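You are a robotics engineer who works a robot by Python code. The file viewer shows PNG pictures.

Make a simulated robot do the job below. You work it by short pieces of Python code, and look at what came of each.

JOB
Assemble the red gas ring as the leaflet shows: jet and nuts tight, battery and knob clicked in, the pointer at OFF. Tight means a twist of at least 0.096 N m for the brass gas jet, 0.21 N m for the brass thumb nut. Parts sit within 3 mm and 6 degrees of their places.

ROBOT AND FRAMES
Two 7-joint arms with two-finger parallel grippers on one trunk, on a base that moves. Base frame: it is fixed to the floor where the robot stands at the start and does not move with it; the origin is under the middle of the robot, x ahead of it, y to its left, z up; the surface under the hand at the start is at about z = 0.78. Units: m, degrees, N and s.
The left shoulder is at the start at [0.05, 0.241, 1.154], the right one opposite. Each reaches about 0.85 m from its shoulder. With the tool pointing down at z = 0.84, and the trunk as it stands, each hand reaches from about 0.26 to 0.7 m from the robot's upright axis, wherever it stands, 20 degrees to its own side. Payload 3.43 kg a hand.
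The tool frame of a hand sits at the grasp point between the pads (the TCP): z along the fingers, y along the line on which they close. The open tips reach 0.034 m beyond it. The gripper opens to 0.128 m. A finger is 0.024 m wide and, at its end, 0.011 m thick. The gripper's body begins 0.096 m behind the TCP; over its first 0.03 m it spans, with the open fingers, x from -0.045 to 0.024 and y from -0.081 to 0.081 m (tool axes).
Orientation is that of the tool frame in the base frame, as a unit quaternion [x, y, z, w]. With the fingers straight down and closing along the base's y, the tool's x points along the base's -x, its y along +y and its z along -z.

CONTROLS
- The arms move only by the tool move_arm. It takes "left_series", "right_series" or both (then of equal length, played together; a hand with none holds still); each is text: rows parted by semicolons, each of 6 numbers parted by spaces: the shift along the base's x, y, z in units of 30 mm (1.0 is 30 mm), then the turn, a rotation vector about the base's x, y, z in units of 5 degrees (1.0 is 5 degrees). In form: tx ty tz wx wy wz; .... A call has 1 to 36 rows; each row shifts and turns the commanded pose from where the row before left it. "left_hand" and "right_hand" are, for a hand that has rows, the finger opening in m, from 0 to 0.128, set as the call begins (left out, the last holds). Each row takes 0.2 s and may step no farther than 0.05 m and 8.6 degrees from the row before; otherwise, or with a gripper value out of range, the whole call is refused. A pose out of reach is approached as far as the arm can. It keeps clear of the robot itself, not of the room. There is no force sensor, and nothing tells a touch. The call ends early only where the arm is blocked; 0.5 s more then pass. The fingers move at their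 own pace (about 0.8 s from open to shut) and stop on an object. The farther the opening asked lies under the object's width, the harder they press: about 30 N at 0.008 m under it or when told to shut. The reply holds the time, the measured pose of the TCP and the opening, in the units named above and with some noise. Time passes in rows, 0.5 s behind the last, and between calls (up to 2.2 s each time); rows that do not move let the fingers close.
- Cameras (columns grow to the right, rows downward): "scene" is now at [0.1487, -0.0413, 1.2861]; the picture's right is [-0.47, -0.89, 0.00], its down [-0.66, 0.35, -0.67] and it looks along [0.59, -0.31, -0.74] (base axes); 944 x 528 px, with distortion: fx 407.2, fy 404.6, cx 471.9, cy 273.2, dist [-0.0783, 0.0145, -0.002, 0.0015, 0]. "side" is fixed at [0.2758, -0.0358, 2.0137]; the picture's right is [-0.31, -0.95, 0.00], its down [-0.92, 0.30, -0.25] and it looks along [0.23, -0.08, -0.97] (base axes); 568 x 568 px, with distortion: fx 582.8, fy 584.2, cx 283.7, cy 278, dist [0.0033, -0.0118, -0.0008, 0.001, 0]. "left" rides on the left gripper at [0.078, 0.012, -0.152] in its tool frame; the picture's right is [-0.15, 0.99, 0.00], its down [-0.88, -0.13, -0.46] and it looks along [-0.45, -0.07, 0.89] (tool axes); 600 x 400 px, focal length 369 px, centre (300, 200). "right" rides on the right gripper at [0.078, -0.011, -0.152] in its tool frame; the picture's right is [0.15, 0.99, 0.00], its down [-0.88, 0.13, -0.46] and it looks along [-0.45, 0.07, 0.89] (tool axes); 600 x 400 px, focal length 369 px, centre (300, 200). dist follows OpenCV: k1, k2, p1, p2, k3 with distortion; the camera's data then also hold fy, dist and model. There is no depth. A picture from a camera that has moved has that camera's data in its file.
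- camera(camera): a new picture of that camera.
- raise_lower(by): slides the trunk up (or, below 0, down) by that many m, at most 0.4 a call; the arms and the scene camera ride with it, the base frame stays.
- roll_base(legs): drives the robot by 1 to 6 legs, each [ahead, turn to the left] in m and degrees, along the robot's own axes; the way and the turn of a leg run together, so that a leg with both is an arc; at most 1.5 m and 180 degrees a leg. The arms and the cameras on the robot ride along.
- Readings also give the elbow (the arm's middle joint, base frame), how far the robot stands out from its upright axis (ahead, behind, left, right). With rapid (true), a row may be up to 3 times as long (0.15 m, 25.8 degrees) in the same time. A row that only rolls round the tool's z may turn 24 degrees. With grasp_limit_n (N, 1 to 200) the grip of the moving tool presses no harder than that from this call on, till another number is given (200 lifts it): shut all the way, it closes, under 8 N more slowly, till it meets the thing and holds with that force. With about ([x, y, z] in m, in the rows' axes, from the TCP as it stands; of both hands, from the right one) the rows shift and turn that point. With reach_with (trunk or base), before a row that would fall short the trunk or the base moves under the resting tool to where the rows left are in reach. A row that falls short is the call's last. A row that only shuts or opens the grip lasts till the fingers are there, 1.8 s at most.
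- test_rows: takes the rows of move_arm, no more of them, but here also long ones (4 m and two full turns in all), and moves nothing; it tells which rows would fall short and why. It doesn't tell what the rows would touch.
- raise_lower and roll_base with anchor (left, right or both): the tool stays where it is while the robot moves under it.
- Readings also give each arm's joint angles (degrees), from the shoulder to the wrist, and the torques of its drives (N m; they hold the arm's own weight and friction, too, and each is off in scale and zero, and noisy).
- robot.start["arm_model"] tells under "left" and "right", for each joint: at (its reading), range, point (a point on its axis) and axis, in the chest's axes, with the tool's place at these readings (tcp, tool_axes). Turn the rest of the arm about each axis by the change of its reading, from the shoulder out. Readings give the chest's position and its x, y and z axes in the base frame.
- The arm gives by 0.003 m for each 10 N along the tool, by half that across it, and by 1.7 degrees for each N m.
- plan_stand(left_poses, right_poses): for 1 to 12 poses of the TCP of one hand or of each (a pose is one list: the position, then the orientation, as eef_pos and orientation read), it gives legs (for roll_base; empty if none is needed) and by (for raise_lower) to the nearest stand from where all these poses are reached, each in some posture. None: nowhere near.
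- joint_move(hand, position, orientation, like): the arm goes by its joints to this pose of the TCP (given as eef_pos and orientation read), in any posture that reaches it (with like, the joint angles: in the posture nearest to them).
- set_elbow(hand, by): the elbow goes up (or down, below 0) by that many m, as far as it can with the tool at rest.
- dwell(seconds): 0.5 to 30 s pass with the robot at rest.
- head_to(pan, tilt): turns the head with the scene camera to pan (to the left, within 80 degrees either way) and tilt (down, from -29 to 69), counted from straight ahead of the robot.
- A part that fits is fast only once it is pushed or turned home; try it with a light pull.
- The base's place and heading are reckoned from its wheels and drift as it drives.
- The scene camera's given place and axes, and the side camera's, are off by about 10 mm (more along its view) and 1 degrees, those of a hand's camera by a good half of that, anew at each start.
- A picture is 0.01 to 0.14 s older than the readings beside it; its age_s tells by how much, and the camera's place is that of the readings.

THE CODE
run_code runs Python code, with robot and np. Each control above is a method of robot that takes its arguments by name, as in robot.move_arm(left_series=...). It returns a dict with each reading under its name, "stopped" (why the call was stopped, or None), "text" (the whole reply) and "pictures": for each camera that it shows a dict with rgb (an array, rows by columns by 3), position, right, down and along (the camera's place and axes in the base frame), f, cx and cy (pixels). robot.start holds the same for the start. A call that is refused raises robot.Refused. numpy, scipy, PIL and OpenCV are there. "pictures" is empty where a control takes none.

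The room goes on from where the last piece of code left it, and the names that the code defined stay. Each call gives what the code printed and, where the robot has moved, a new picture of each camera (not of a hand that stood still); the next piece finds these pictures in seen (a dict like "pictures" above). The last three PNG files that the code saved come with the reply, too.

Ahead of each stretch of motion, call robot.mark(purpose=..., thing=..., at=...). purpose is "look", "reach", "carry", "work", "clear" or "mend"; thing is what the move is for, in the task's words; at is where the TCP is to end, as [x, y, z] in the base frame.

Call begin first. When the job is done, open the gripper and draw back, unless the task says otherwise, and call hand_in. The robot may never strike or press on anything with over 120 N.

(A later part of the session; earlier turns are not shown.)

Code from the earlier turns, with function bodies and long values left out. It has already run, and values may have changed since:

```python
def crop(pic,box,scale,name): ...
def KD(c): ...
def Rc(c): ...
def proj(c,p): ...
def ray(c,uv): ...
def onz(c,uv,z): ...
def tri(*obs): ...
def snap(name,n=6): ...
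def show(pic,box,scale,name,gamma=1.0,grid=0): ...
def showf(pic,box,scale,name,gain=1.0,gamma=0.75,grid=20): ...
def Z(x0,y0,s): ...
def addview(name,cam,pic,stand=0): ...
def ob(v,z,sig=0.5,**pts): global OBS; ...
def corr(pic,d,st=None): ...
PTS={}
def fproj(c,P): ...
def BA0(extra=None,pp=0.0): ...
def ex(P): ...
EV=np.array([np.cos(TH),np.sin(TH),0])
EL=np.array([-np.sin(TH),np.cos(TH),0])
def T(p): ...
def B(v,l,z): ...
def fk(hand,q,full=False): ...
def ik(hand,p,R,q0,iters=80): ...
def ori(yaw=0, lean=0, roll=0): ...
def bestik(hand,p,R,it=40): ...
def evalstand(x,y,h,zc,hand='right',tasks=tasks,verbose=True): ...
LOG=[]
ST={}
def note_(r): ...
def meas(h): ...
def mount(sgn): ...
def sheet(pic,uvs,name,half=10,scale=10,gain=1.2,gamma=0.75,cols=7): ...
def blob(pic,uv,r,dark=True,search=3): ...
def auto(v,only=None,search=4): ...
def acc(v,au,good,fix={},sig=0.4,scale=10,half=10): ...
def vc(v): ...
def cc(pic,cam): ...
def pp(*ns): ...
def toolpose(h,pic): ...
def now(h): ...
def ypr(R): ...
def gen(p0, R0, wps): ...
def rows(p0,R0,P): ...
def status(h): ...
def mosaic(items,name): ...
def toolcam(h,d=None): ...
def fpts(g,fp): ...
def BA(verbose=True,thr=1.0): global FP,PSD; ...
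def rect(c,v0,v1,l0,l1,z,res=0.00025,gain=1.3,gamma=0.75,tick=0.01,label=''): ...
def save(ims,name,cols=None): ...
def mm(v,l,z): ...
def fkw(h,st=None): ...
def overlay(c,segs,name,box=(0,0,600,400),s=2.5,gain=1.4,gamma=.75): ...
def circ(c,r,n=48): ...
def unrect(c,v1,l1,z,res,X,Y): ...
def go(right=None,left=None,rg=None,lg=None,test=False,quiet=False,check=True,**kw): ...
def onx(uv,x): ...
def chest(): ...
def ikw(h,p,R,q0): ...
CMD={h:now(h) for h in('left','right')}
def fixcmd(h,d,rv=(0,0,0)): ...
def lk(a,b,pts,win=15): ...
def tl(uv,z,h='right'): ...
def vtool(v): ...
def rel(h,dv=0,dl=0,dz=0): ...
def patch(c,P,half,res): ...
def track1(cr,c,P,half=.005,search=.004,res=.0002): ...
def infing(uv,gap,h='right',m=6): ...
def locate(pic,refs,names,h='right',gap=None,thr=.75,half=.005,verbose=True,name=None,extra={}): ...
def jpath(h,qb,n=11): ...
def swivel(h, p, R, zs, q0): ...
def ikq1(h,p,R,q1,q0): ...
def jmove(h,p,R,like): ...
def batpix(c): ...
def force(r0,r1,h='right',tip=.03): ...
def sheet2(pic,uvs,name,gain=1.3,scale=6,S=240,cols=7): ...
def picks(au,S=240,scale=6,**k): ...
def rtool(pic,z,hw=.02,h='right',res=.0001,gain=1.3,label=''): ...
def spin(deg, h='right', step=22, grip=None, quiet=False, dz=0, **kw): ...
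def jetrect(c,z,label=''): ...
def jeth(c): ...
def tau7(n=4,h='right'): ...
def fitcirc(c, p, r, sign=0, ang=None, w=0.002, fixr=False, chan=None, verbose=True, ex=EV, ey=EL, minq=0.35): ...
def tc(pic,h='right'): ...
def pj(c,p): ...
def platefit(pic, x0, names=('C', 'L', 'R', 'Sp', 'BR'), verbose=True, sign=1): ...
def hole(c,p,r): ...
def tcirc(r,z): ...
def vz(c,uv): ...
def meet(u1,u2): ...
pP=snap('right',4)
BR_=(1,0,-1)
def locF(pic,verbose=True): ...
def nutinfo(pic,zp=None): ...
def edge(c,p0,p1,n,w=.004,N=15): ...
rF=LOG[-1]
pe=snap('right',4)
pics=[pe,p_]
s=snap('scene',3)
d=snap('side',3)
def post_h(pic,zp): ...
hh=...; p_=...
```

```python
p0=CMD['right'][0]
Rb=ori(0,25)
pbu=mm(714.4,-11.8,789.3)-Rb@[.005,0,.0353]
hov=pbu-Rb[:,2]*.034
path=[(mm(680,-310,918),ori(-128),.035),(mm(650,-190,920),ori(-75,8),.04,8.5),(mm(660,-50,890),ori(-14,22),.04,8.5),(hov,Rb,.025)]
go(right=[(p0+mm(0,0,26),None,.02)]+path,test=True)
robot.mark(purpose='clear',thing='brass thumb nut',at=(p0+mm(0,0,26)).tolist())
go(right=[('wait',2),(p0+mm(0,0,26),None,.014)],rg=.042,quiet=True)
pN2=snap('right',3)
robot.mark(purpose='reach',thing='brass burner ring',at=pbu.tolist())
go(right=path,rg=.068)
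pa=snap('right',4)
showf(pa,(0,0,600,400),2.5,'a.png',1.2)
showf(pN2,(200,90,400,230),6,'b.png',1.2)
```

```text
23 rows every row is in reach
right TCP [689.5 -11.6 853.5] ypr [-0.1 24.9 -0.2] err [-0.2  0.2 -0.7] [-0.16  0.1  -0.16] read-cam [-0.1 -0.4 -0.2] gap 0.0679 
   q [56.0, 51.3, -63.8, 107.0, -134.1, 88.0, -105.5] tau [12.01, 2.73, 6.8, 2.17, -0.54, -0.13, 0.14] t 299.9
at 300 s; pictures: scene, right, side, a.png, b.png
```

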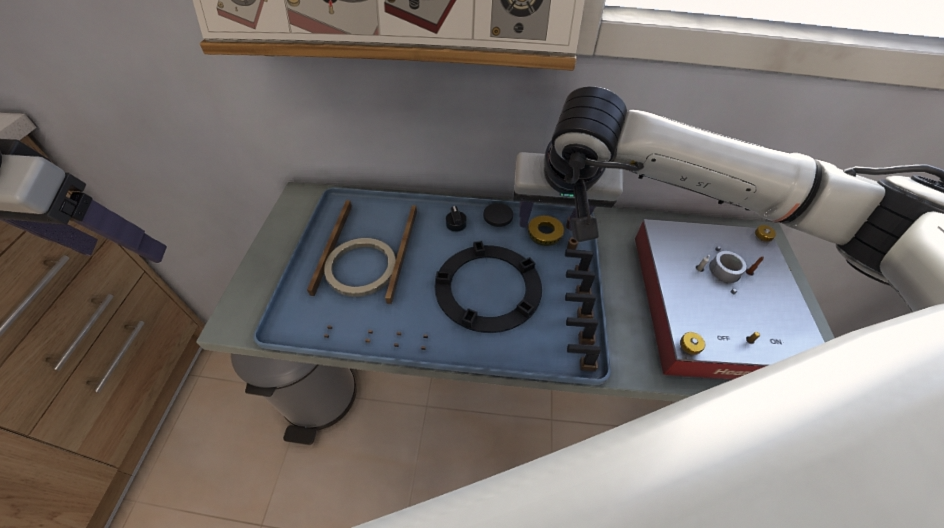

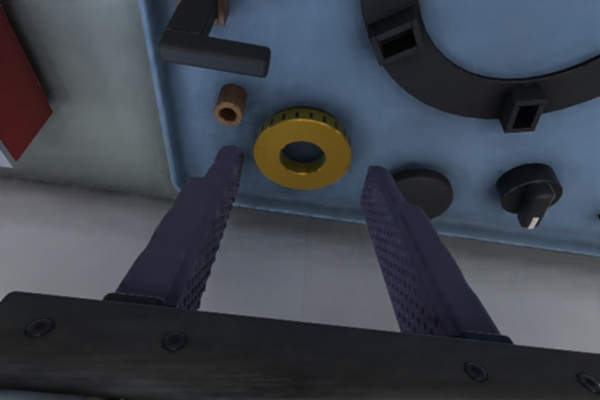

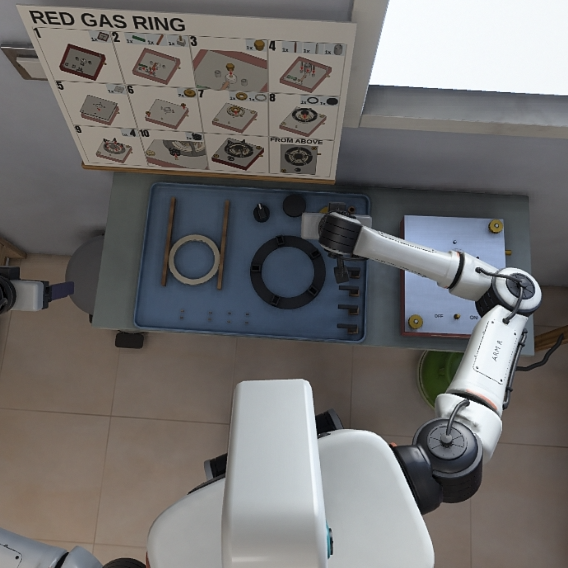

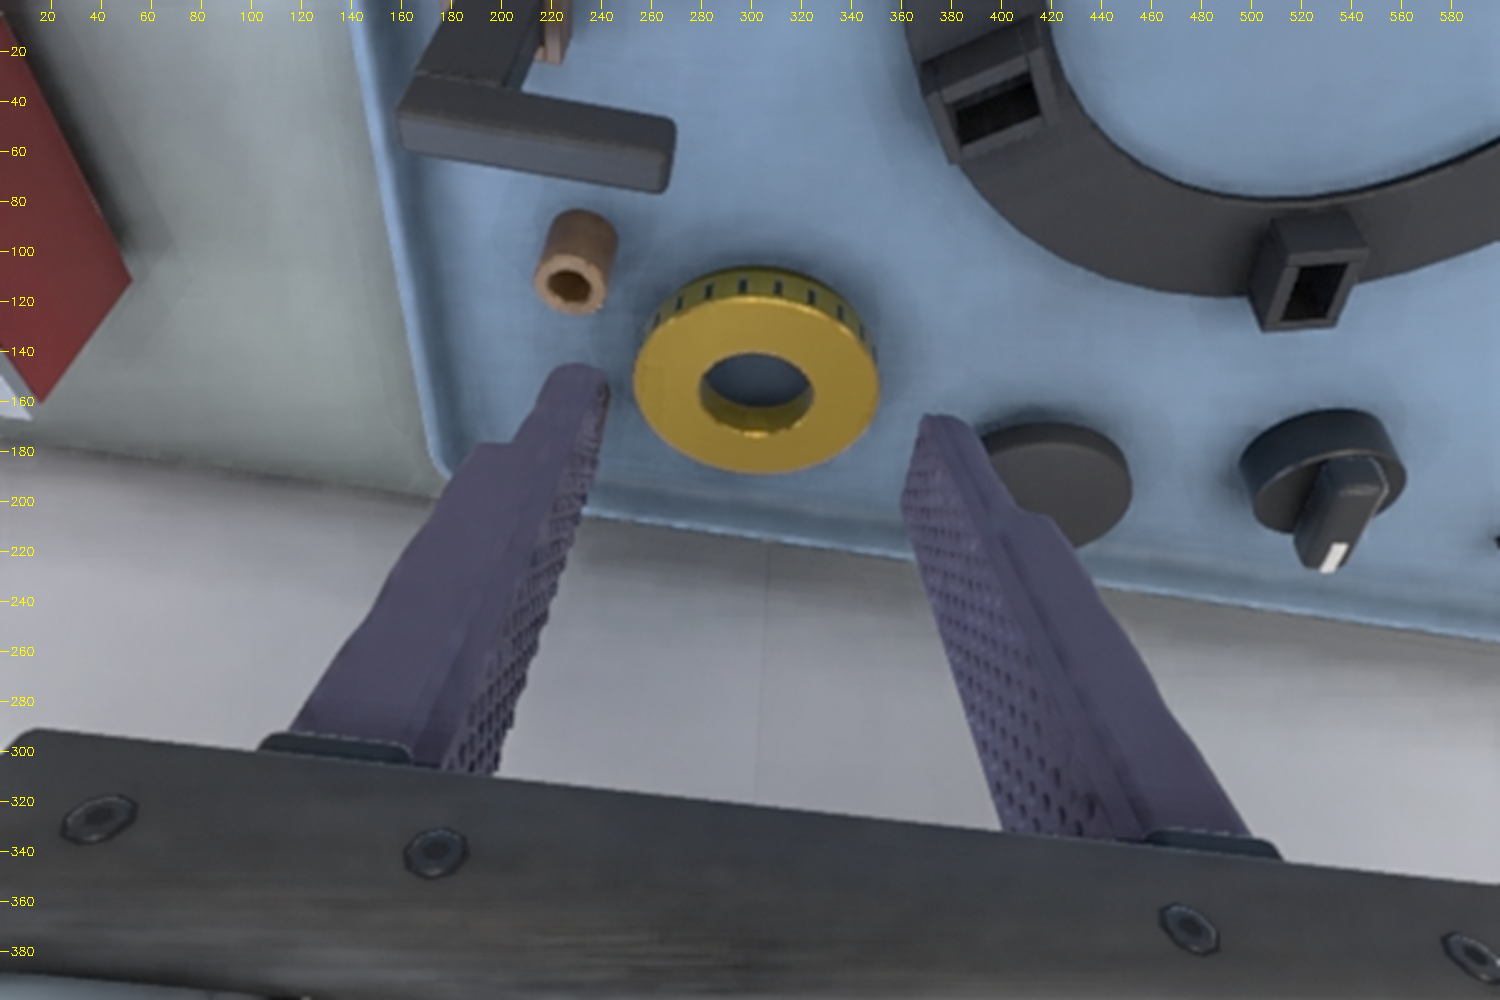

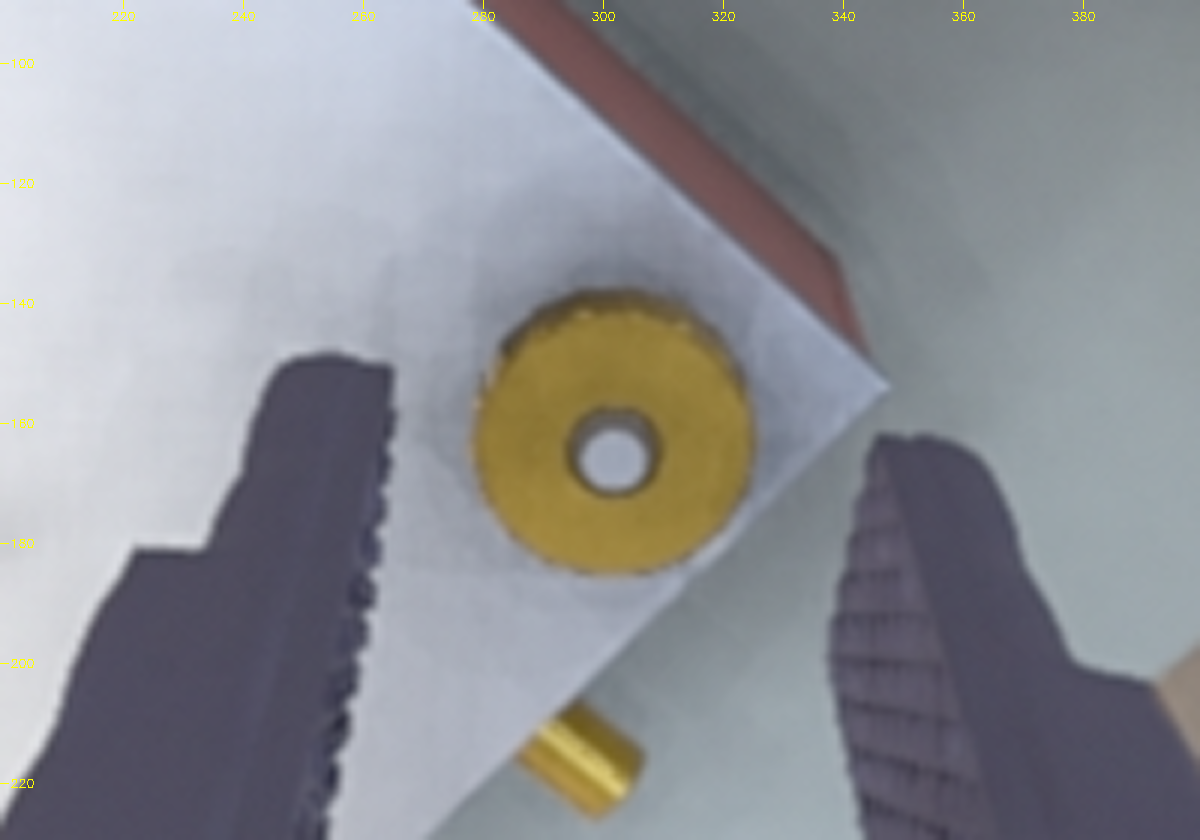

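```python
pBU=pa
c=cc(pa,'right')
pigh,_=fitcirc(c,PTS['igH'],.0045,1,w=.002)
for z in (797,798,799):
    fitcirc(c,mm(714.4,-11.8,z),.0285,-1,chan=BR_,w=.003,ang=range(-100,101,4)); fitcirc(c,mm(714.4,-11.8,z),.0133,1,chan=(1,0,0),w=.002,ang=range(100,261,4))
mosaic([(pa,(245,95,360,200),9,1.3),(pa,(380,150,575,240),4.5,1.8)],'a.png')
overlay(c,[circ(mm(714.4,-11.8,798),.0285),circ(mm(714.4,-11.8,788),.0285),circ(mm(714.4,-11.8,798),.013),circ(mm(714.4,-11.8,788),.013),circ(mm(714.4,-11.8,784),.013)],'b.png',(245,95,360,200),11)
```

```text
circle [686.88 -56.76 800.16] r 4.5 n 60 res 0.13
circle [715.31 -12.24 797.  ] r 30.19 n 51 res 0.09
circle [715.73 -12.07 797.  ] r 14.34 n 41 res 0.04
circle [714.29 -12.31 798.  ] r 30.01 n 51 res 0.06
circle [714.71 -12.15 798.  ] r 14.25 n 41 res 0.04
circle [713.26 -12.39 799.  ] r 29.83 n 51 res 0.06
circle [713.69 -12.23 799.  ] r 14.16 n 41 res 0.04
at 300 s; pictures: a.png, b.png
```

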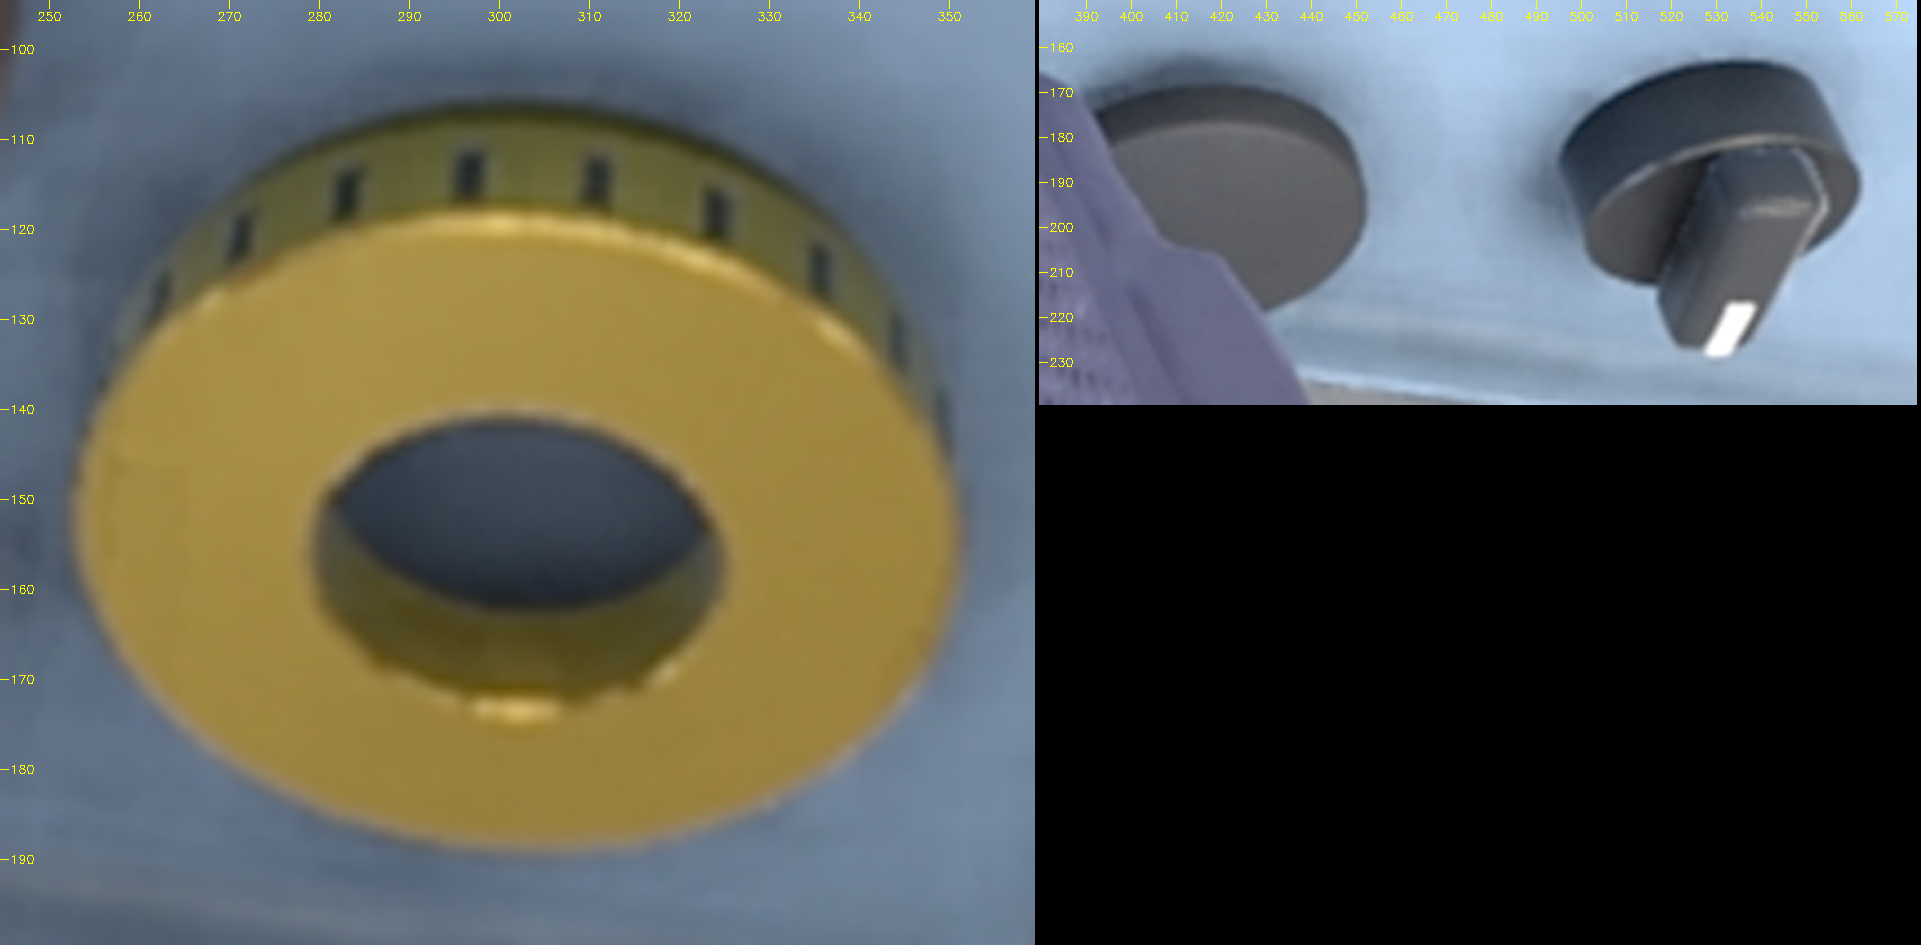

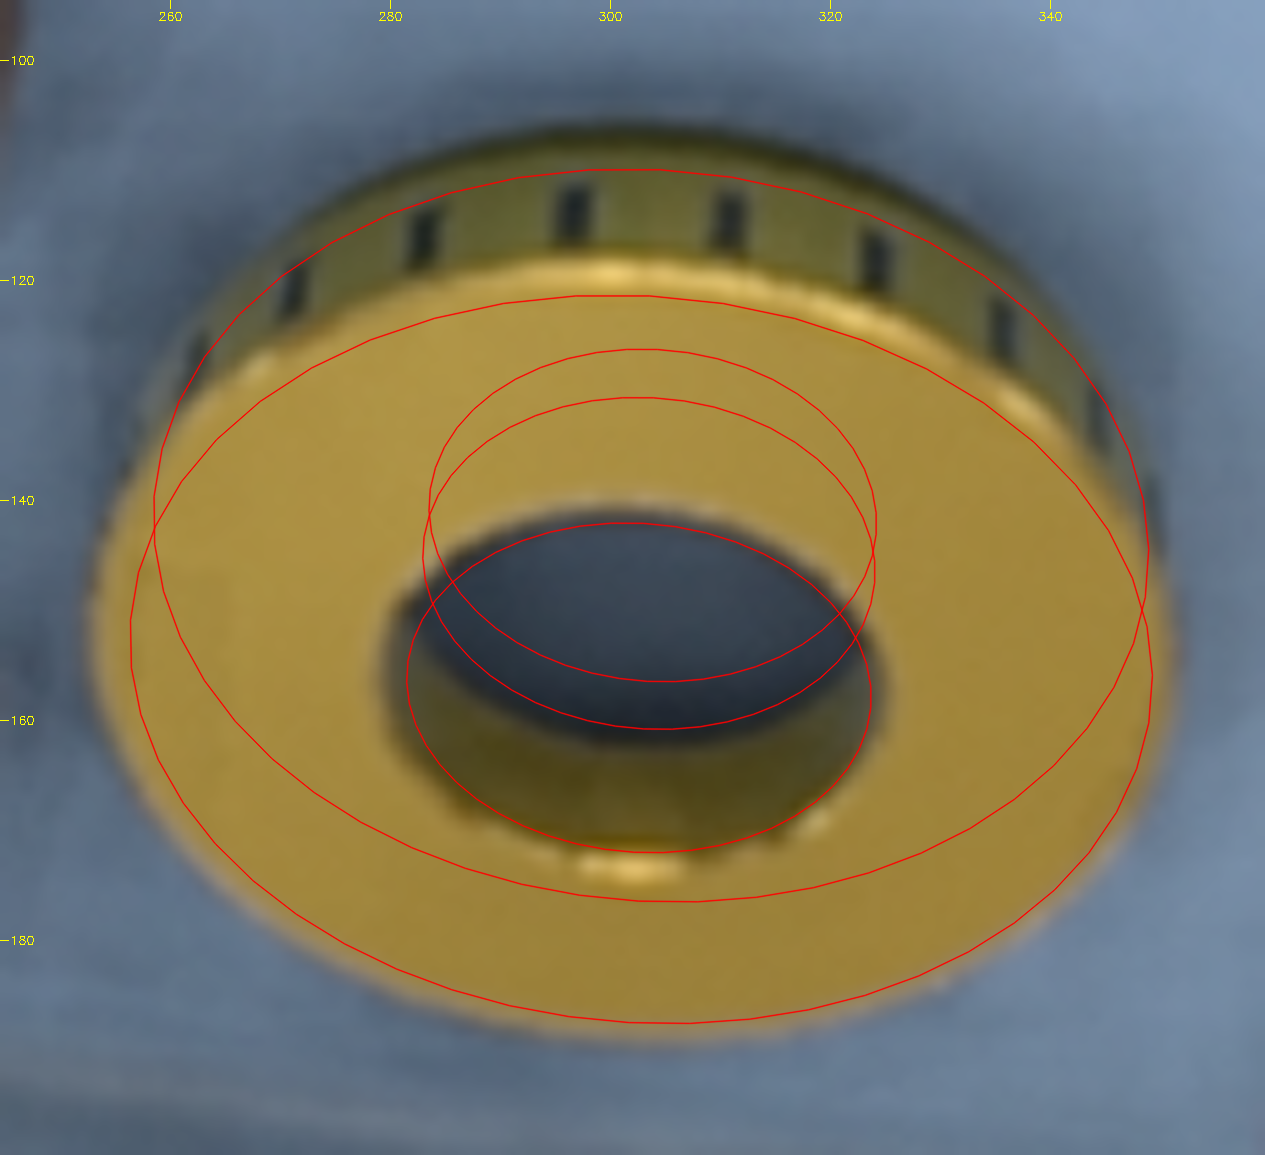

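```python
r0=LOG[-1]
off=c['position']*0+(now('right')[0]-CMD['right'][0])
pg=mm(714.4,-12.3,790.6)-Rb@[.002,0,.0353]-mm(-.2,.2,-.3)
go(right=[(pg-Rb[:,2]*.01,None,.013),(pg,None,.005)],rg=.066,quiet=True)
print(force(r0,LOG[-1]))
pa2=snap('right',3)
go(right=[('wait',1)],rg=0.0,grasp_limit_n=20)
pb=snap('right',4)
def inhand(pic,R,p0,r,sign,chan=None,ang=None,w=.003,fixr=False,verbose=True):
    # fit a level circle held in the hand; p0 in tool axes; R: tool orientation at which it is level
    return fitcirc(tc(pic),p0,r,sign,ang=ang,w=w,chan=chan,ex=R.T@EV,ey=R.T@EL,fixr=fixr,verbose=verbose)
b0=Rb.T@(mm(714.4,-12.3,798)-pg); print(b0*1000)
for pic in (pa2,pb):
    inhand(pic,Rb,b0,.030,-1,BR_,range(-50,51,4),fixr=True); inhand(pic,Rb,b0,.0142,1,(1,0,0),range(100,261,4))
mosaic([(pa2,(215,110,390,240),5.5,1.2),(pb,(215,110,390,240),5.5,1.2)],'a.png')
```

```text
[ 1.4  0.3 -3.1]
right TCP [703.6 -12.5 823.6] ypr [-0.2 25.1 -0.1] err [ 2.1  0.  -0.1] [-0.08 -0.14 -0.26] read-cam [-2.  -0.1 -0.7] gap 0.0596 
   q [54.0, 50.2, -65.3, 102.7, -136.7, 83.3, -106.3] tau [12.13, 3.66, 6.84, 2.21, -0.45, -0.06, 0.01] t 302.0
[-0.8193  0.2    28.7807]
circle [-2.2   0.93 29.42] r 30.0 n 26 res 0.09
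circle [-2.03  0.87 29.34] r 14.31 n 41 res 0.1
circle [-1.71  0.09 29.2 ] r 30.0 n 26 res 0.06
circle [-2.04  0.16 29.35] r 14.32 n 41 res 0.09
at 302 s; pictures: scene, right, side, a.png
```

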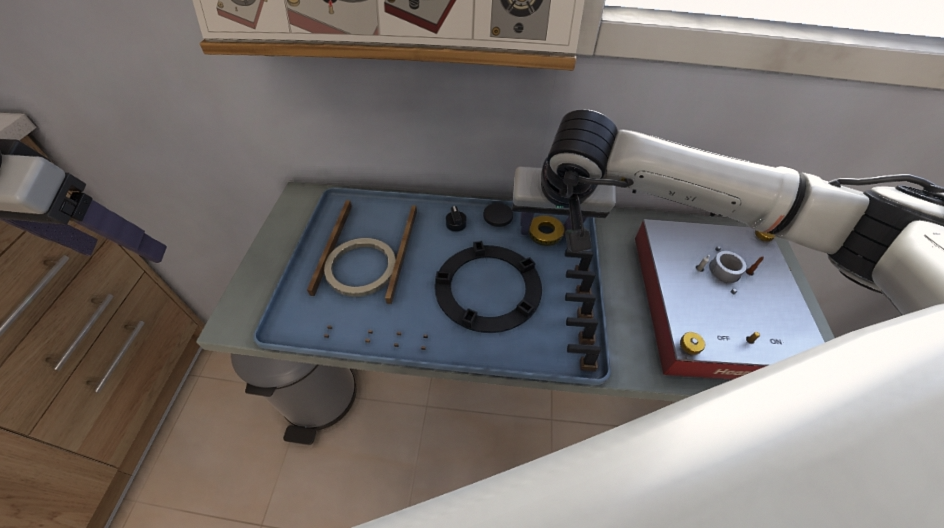

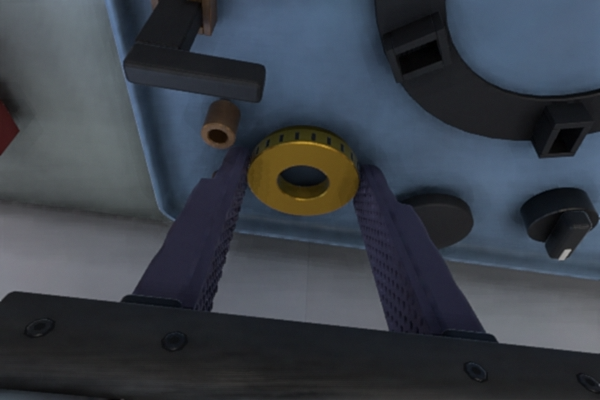

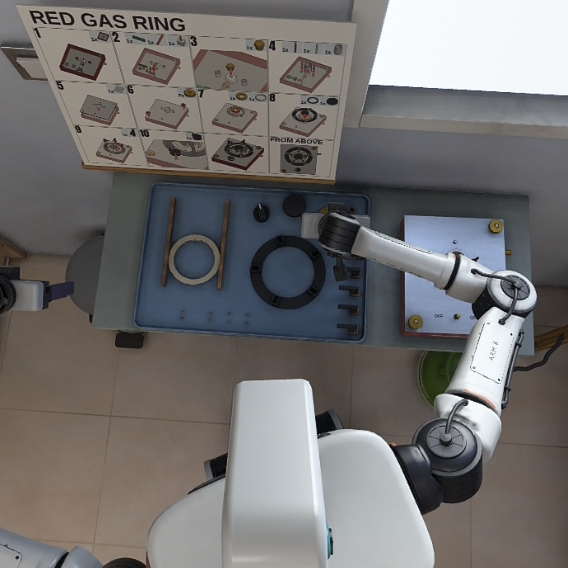

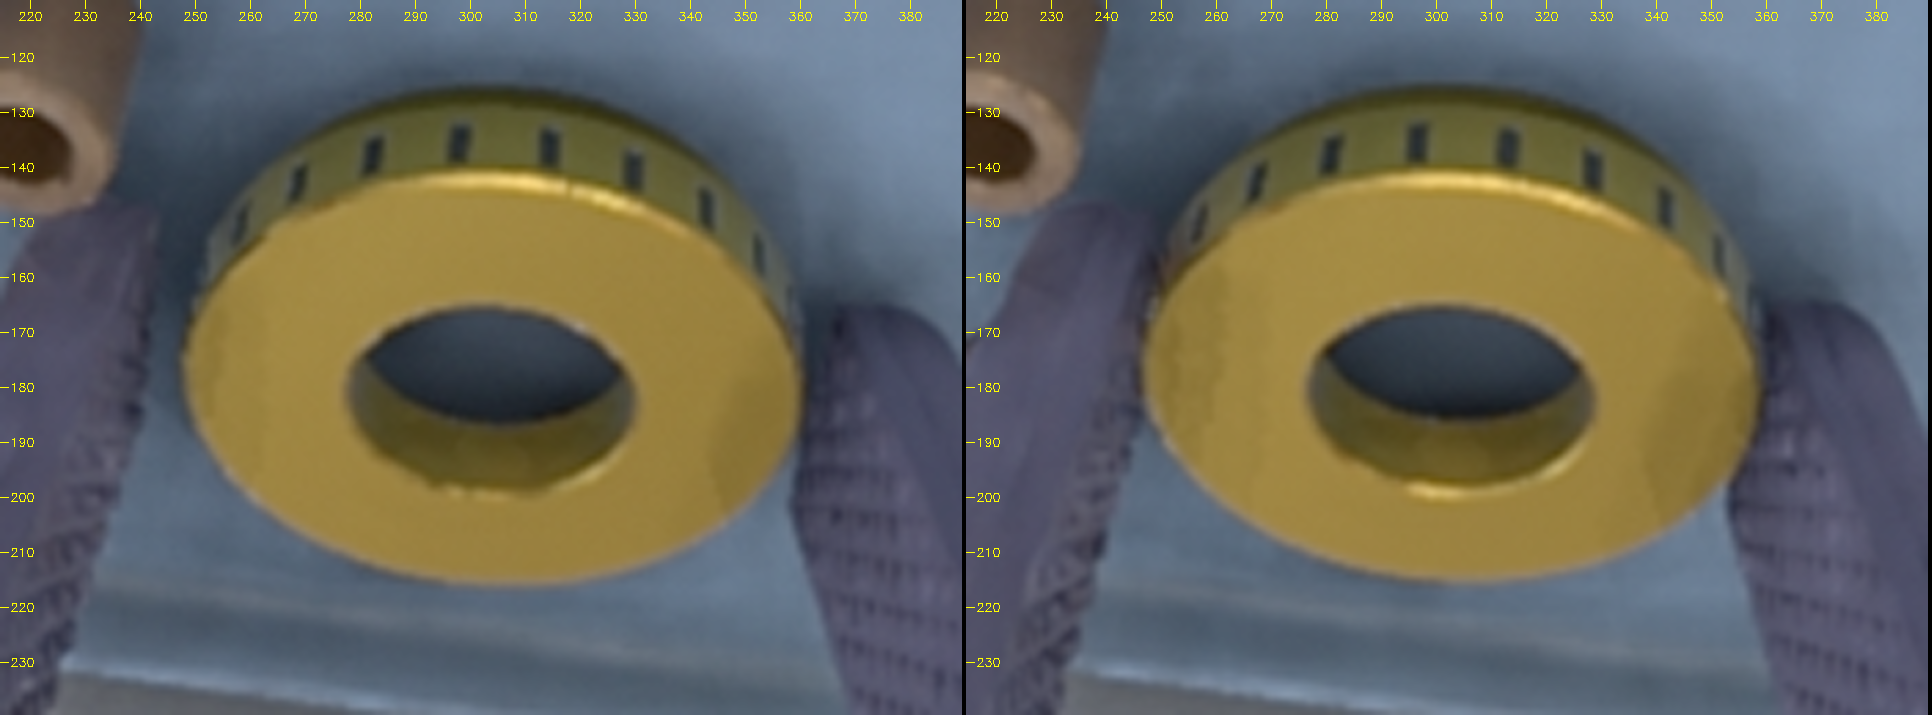

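```python
bt=np.array([-.0019,.0001,.02925])
Rb2=ori(-90,25)
tgt=mm(620,-270.2,851+14+10)-Rb2@bt+mm(-.8,-.4,.5)
p0=CMD['right'][0]
path=[(p0+mm(0,0,12),None,.012),(p0+mm(-12,-4,45),None,.02),(mm(660,-110,918),ori(-40,25),.035),(tgt+mm(2,22,22),ori(-86,25),.035),(tgt,Rb2,.016)]
robot.mark(purpose='carry',thing='brass burner ring',at=(tgt-mm(0,0,14)).tolist())
go(right=path)
pc=snap('right',4)
showf(pc,(0,0,600,400),2.5,'a.png',1.1)
inhand(pc,Rb2,bt,.030,-1,BR_,range(40,141,4),fixr=True); inhand(pc,Rb2,bt,.0142,1,(1,0,-1),range(10,171,4))
s=snap('scene',4); showf(s,(660,190,800,310),10,'b.png',1.2)
```

```text
right TCP [ 620.8 -256.   900.6] ypr [-89.9  25.1   0.1] err [ 1.7  0.5 -0.6] [-0.08 -0.06  0.12] read-cam [-2.1  0.8 -0.9] gap 0.0596 
   q [61.4, 76.6, -66.1, 109.6, -111.8, 109.1, -35.9] tau [10.03, 4.08, 7.09, 0.76, -0.33, 0.65, 0.08] t 306.2
circle [-1.16 -0.52 28.9 ] r 30.0 n 26 res 0.1
circle [-1.92  0.17 29.26] r 14.49 n 41 res 0.06
at 306 s; pictures: scene, right, side, a.png, b.png
```

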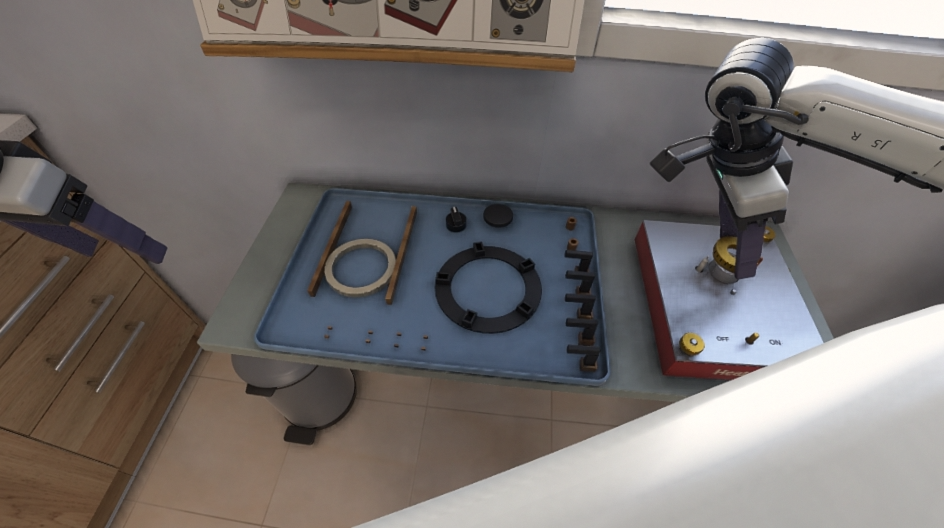

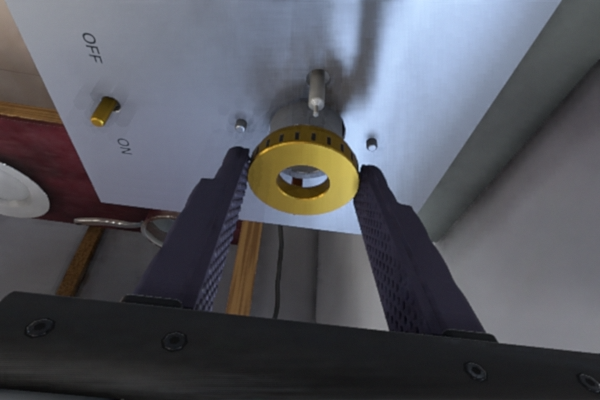

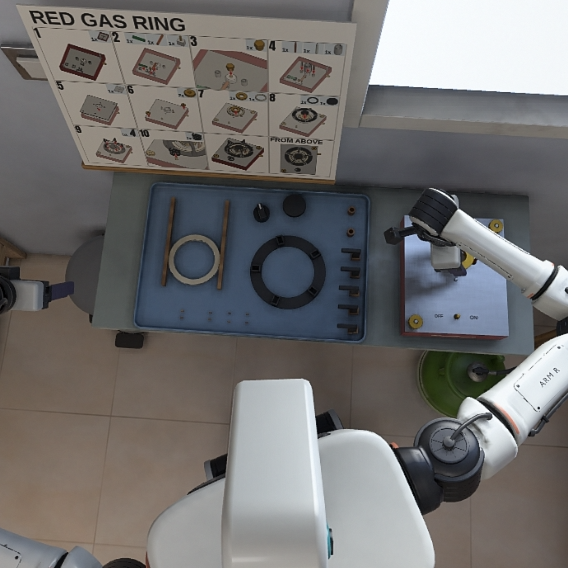

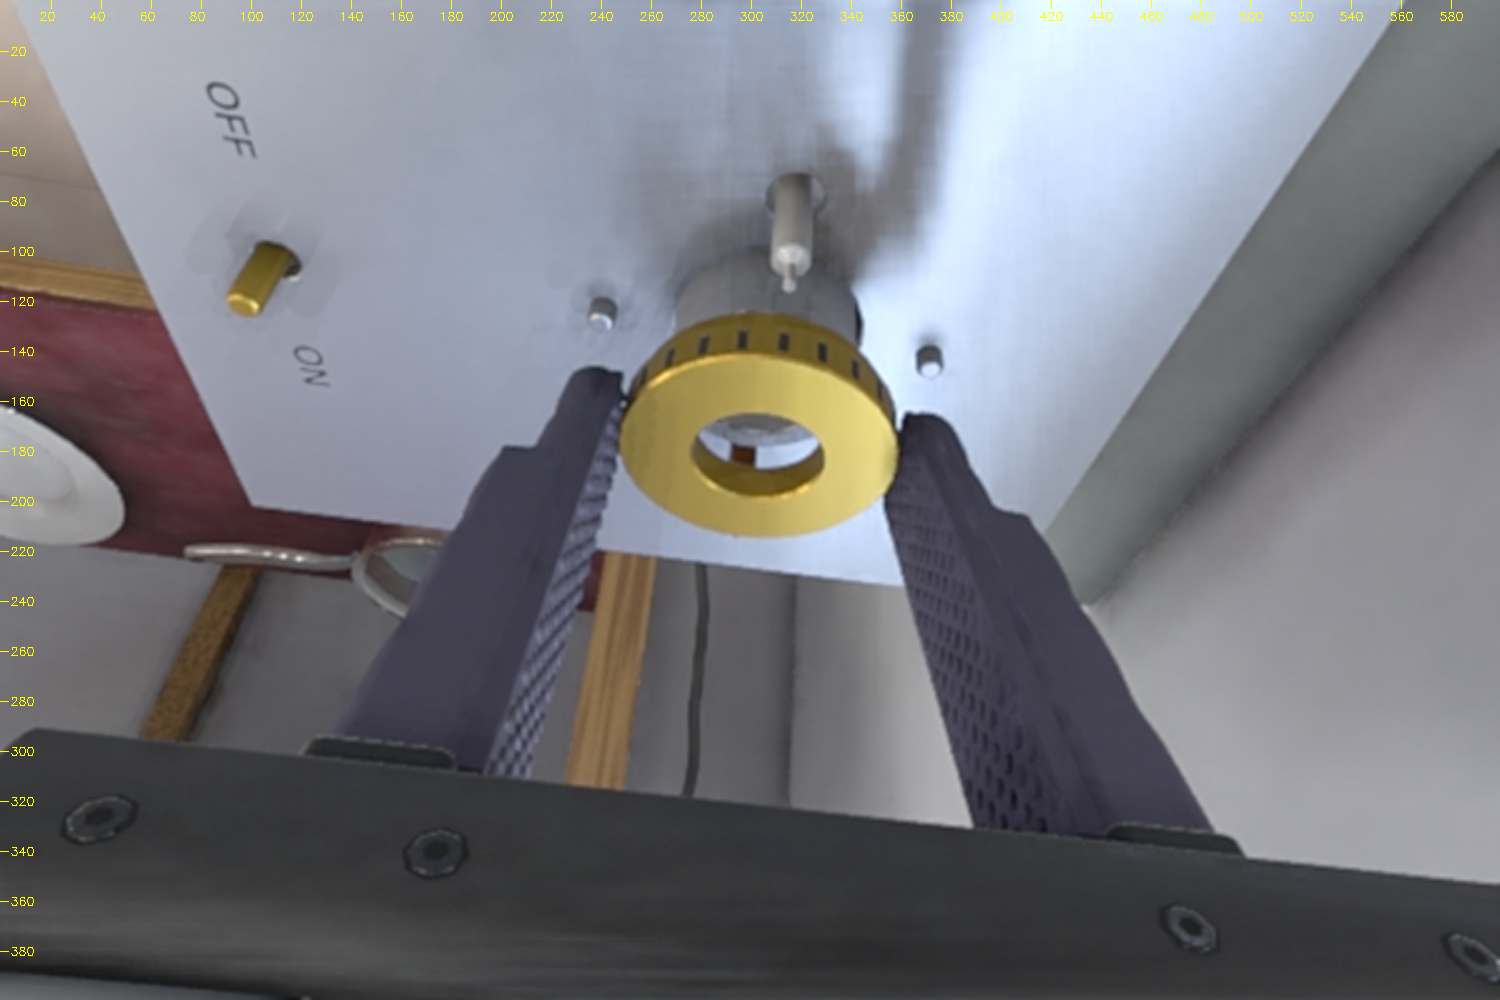

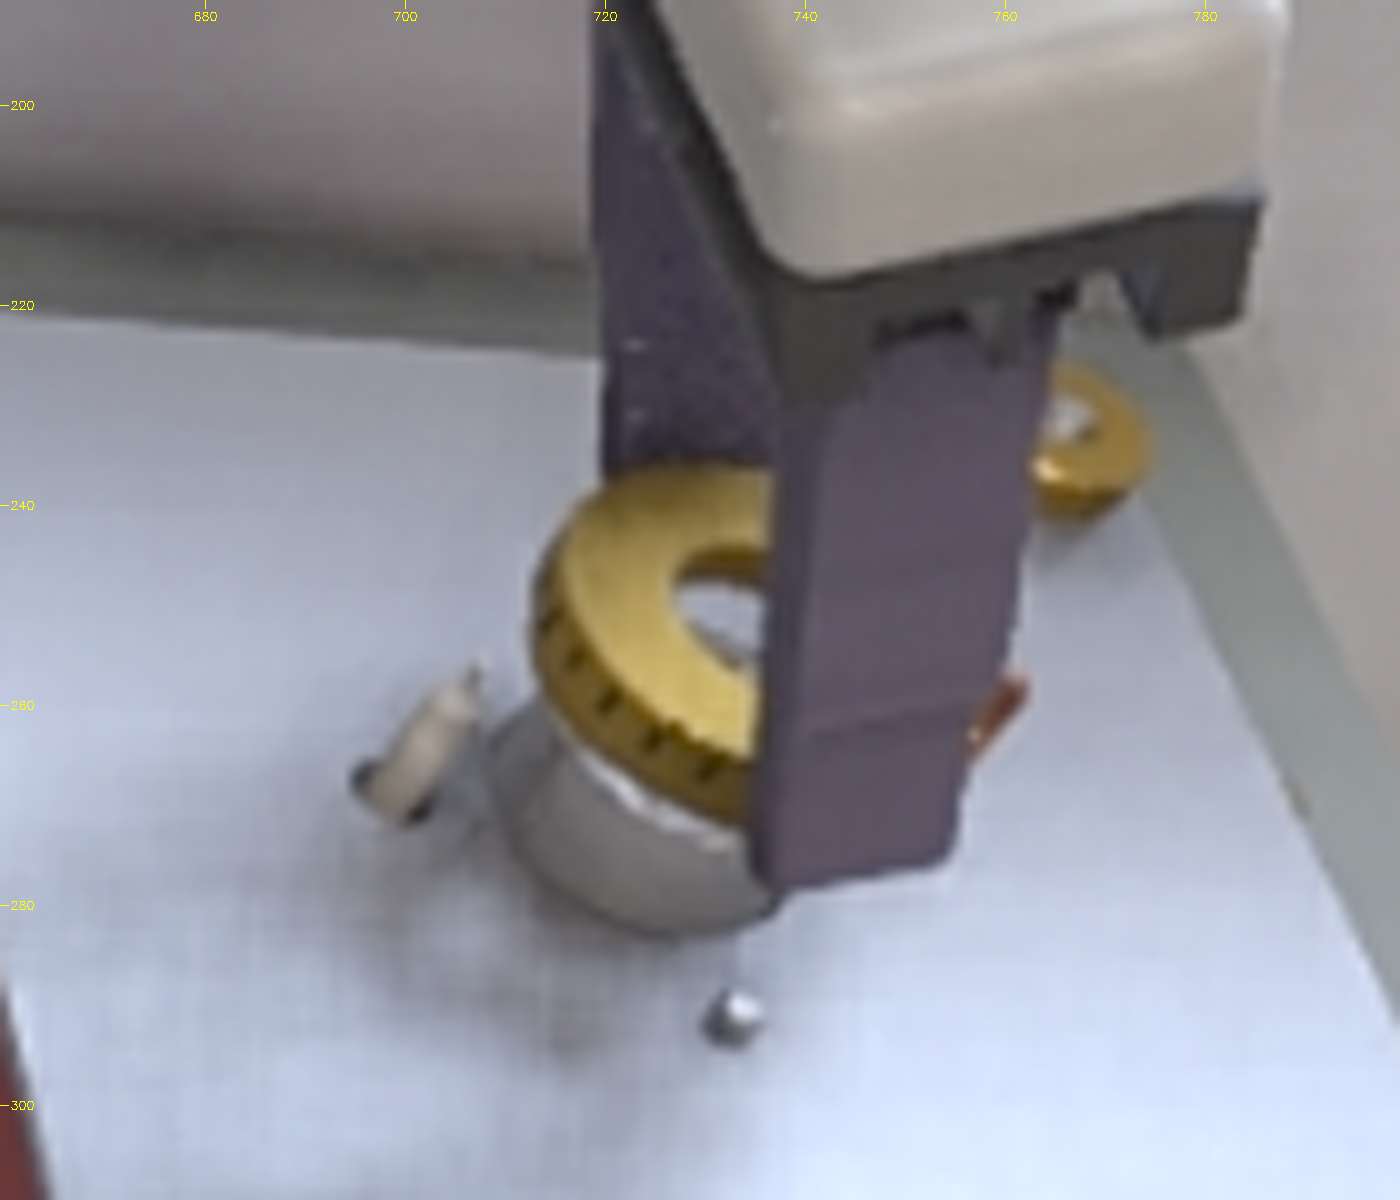

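```python
cP=cc(pP,'right')
a,_=fitcirc(cP,PTS['tubeT'],.016,1,verbose=False)
cP=locate(pP,[],[],extra=dict(tubeT=pj(cP,a),spin=(108.6,126.4),postB=(385.6,273.6)),name='right52')
mosaic([(pP,(228,127,256,152),12,1),(pP,(348,143,376,168),12,1),(pP,(95,108,135,140),10,1),(pP,(370,252,405,288),10,1)],'a.png')
mosaic([(pc,(226,112,254,138),12,1),(pc,(357,131,385,157),12,1),(pc,(85,92,125,132),8,1),(pc,(270,155,335,200),9,1)],'b.png')
for z in (836,837):
    fitcirc(cP,mm(579.6,-270.2,z),.0026,-1,w=.0015);fitcirc(cP,mm(660.4,-270.2,z),.0026,-1,w=.0015)
```

```text
located [ 620.4 -270.4  916.3] [-89.7    0.21  -0.04] vs cmd [  1.3 -13.9  15.1] {'tubeT': [0.0, -0.3], 'spin': [-0.2, 0.5], 'postB': [0.3, -0.1]}
circle [ 579.86 -271.41  836.  ] r 2.65 n 60 res 0.07
circle [ 661.78 -271.02  836.  ] r 2.29 n 60 res 0.04
circle [ 579.97 -271.05  837.  ] r 2.64 n 60 res 0.07
circle [ 661.54 -270.67  837.  ] r 2.28 n 60 res 0.06
at 306 s; pictures: a.png, b.png
```

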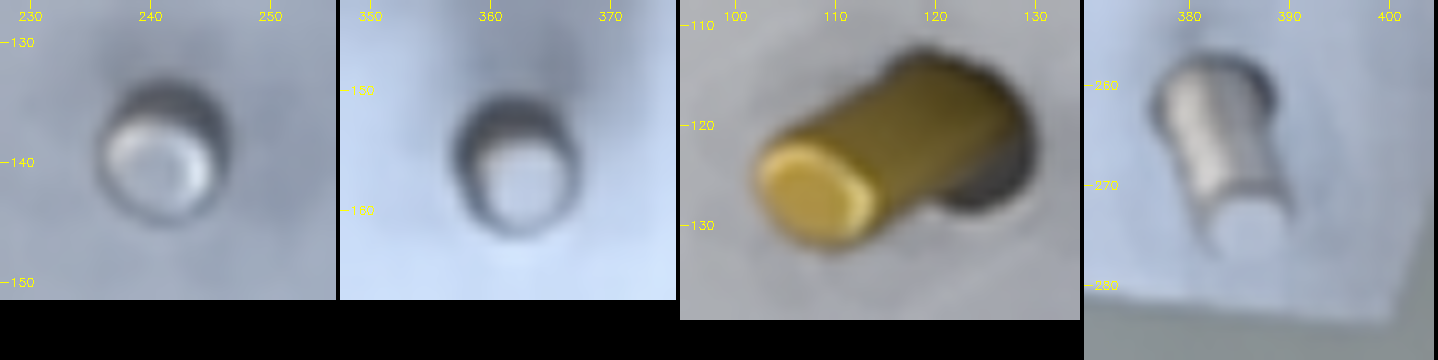

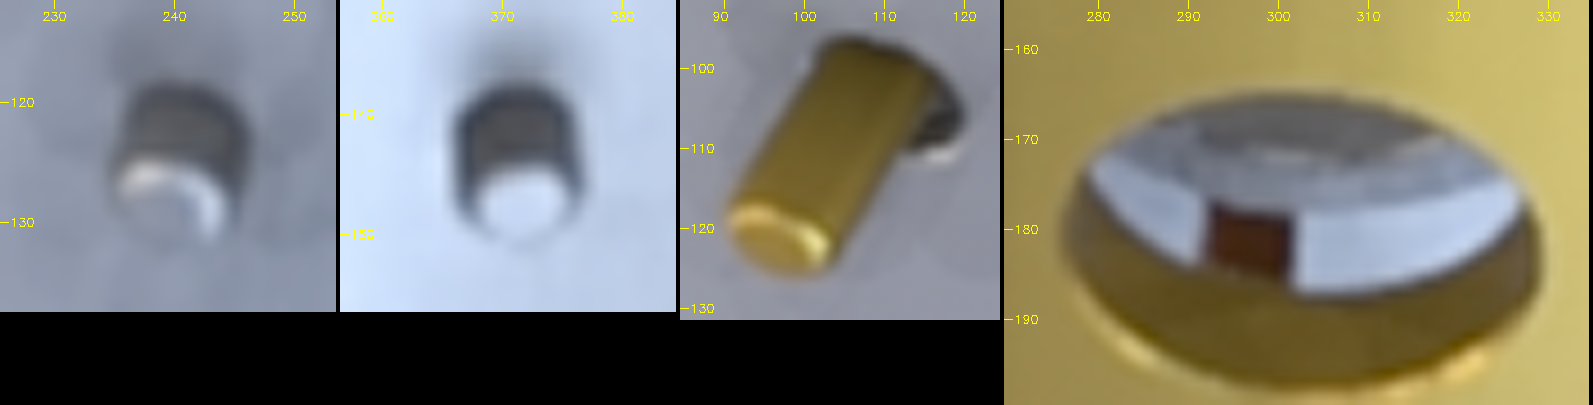

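```python
PTS['qF']=mm(580.0,-270.9,837.3); PTS['qB']=mm(661.5,-270.6,837.3)
ob('right52',None,.5,qF=pj(cP,PTS['qF']),qB=pj(cP,PTS['qB']))
c=locate(pc,[],[],extra=dict(qF=(239.6,128.6),qB=(371.4,147.8),spin=(96.9,121.8)),name='right53')
fitcirc(c,PTS['tubeT'],.022,1,w=.002,ang=range(-125,-54,3),fixr=True)
e=c['tp']+c['tR']@bt; print(T(e)*1000)
overlay(c,[circ(PTS['tubeT'],.022),circ(mm(620,-270.1,831.5),.022),circ(e,.030),circ(e,.0143)],'a.png',(235,85,375,225),9,1.0)
```

```text
located [ 620.  -254.6  900.9] [-89.8   25.06  -0.04] vs cmd [ 0.9  1.9 -0.3] {'qF': [-0.1, -0.2], 'qB': [0.2, -0.5], 'spin': [-0.1, 0.7]}
circle [ 619.92 -270.19  851.  ] r 22.0 n 18 res 0.13
[ 620.1517 -268.7568  875.2254]
at 306 s; pictures: a.png
```

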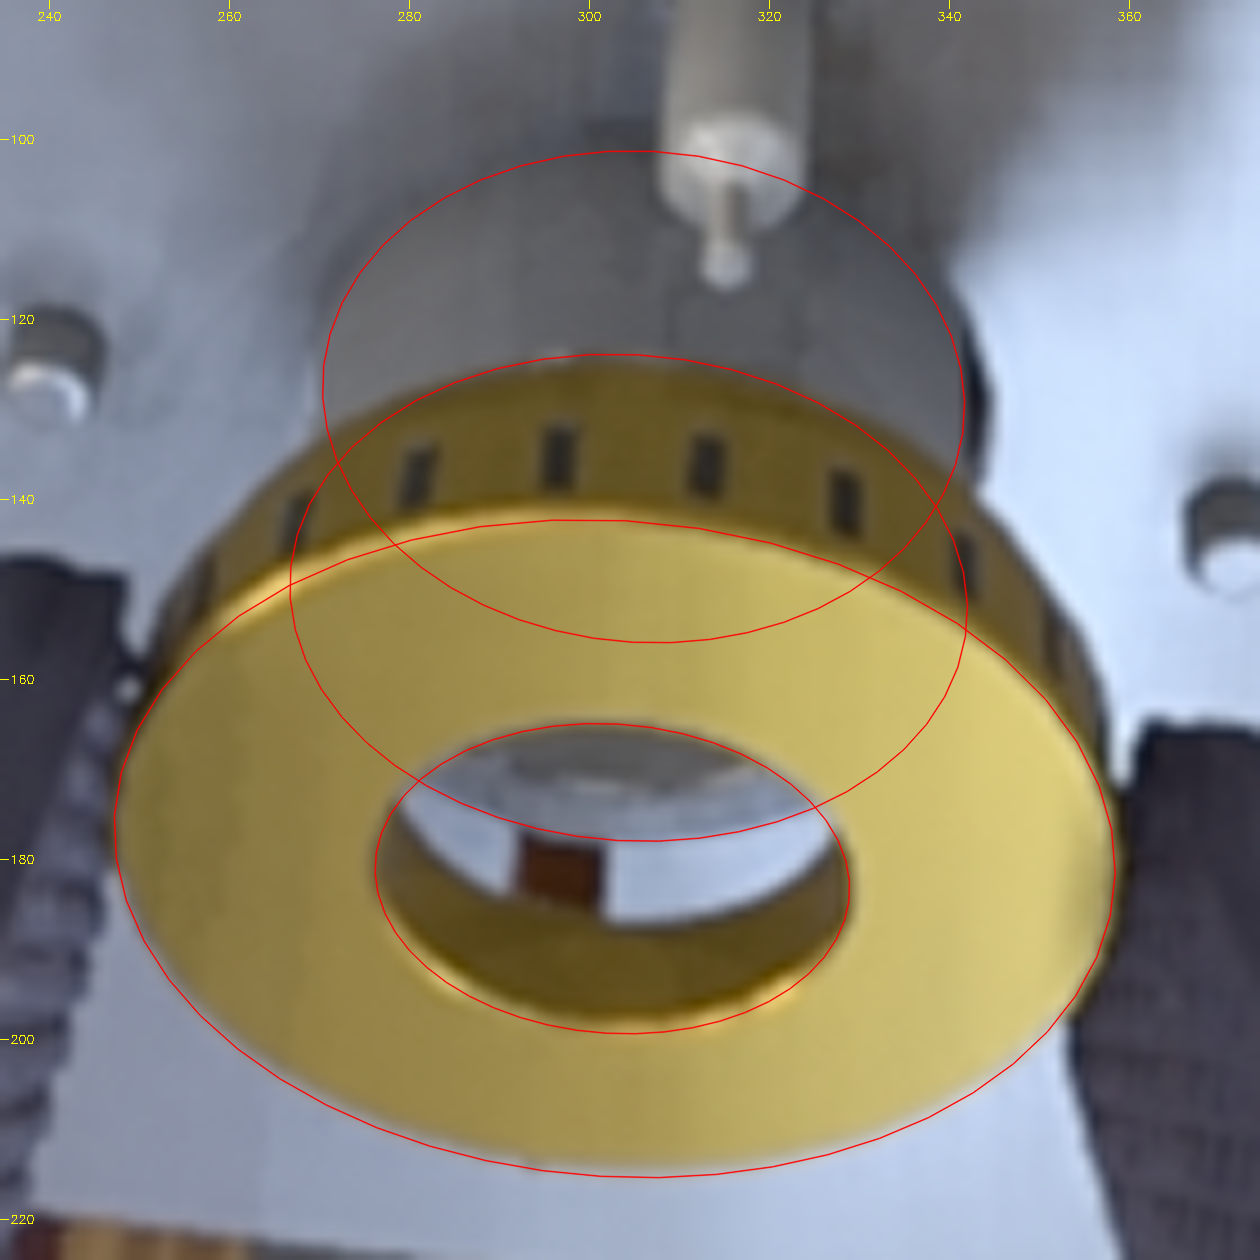

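```python
r0=LOG[-1]
go(right=[(rel('right',-.1,-1.9,-5),None,.005),(rel('right',-.1,-1.9,-12.5),None,.0025)])
print(force(r0,LOG[-1]))
pd=snap('right',4)
c=locate(pd,['right53'],['qF','qB','spin'])
b2,_=inhand(pd,Rb2,bt,.0142,1,(1,0,-1),range(10,171,4))
e=c['tp']+c['tR']@b2; print(T(e)*1000)
showf(pd,(225,85,385,225),8,'a.png',1.0)
s=snap('scene',4); showf(s,(680,225,790,310),12,'b.png',1.2)
```

```text
right TCP [ 622.1 -259.3  889.2] ypr [-89.9  25.2   0.1] err [ 3.1 -0.8  0.5] [-0.22 -0.1   0.13] read-cam [-3.9  0.9  0.5] gap 0.0596 
   q [60.2, 76.7, -66.7, 109.1, -112.7, 107.2, -35.9] tau [8.68, 4.54, 6.73, 0.54, -0.37, 0.49, 0.0] t 307.7
[-0.4  1.3  3. ]
located [ 620.3 -257.3  889.5] [-89.88  25.2    0.04] vs cmd [1.3 1.1 0.8] {'qF': [0.0, -0.1], 'qB': [0.1, -0.3], 'spin': [-0.2, 0.3]}
circle [-1.94  0.13 29.27] r 14.44 n 41 res 0.04
[ 620.5258 -271.5164  863.8128]
at 308 s; pictures: scene, right, side, a.png, b.png
```

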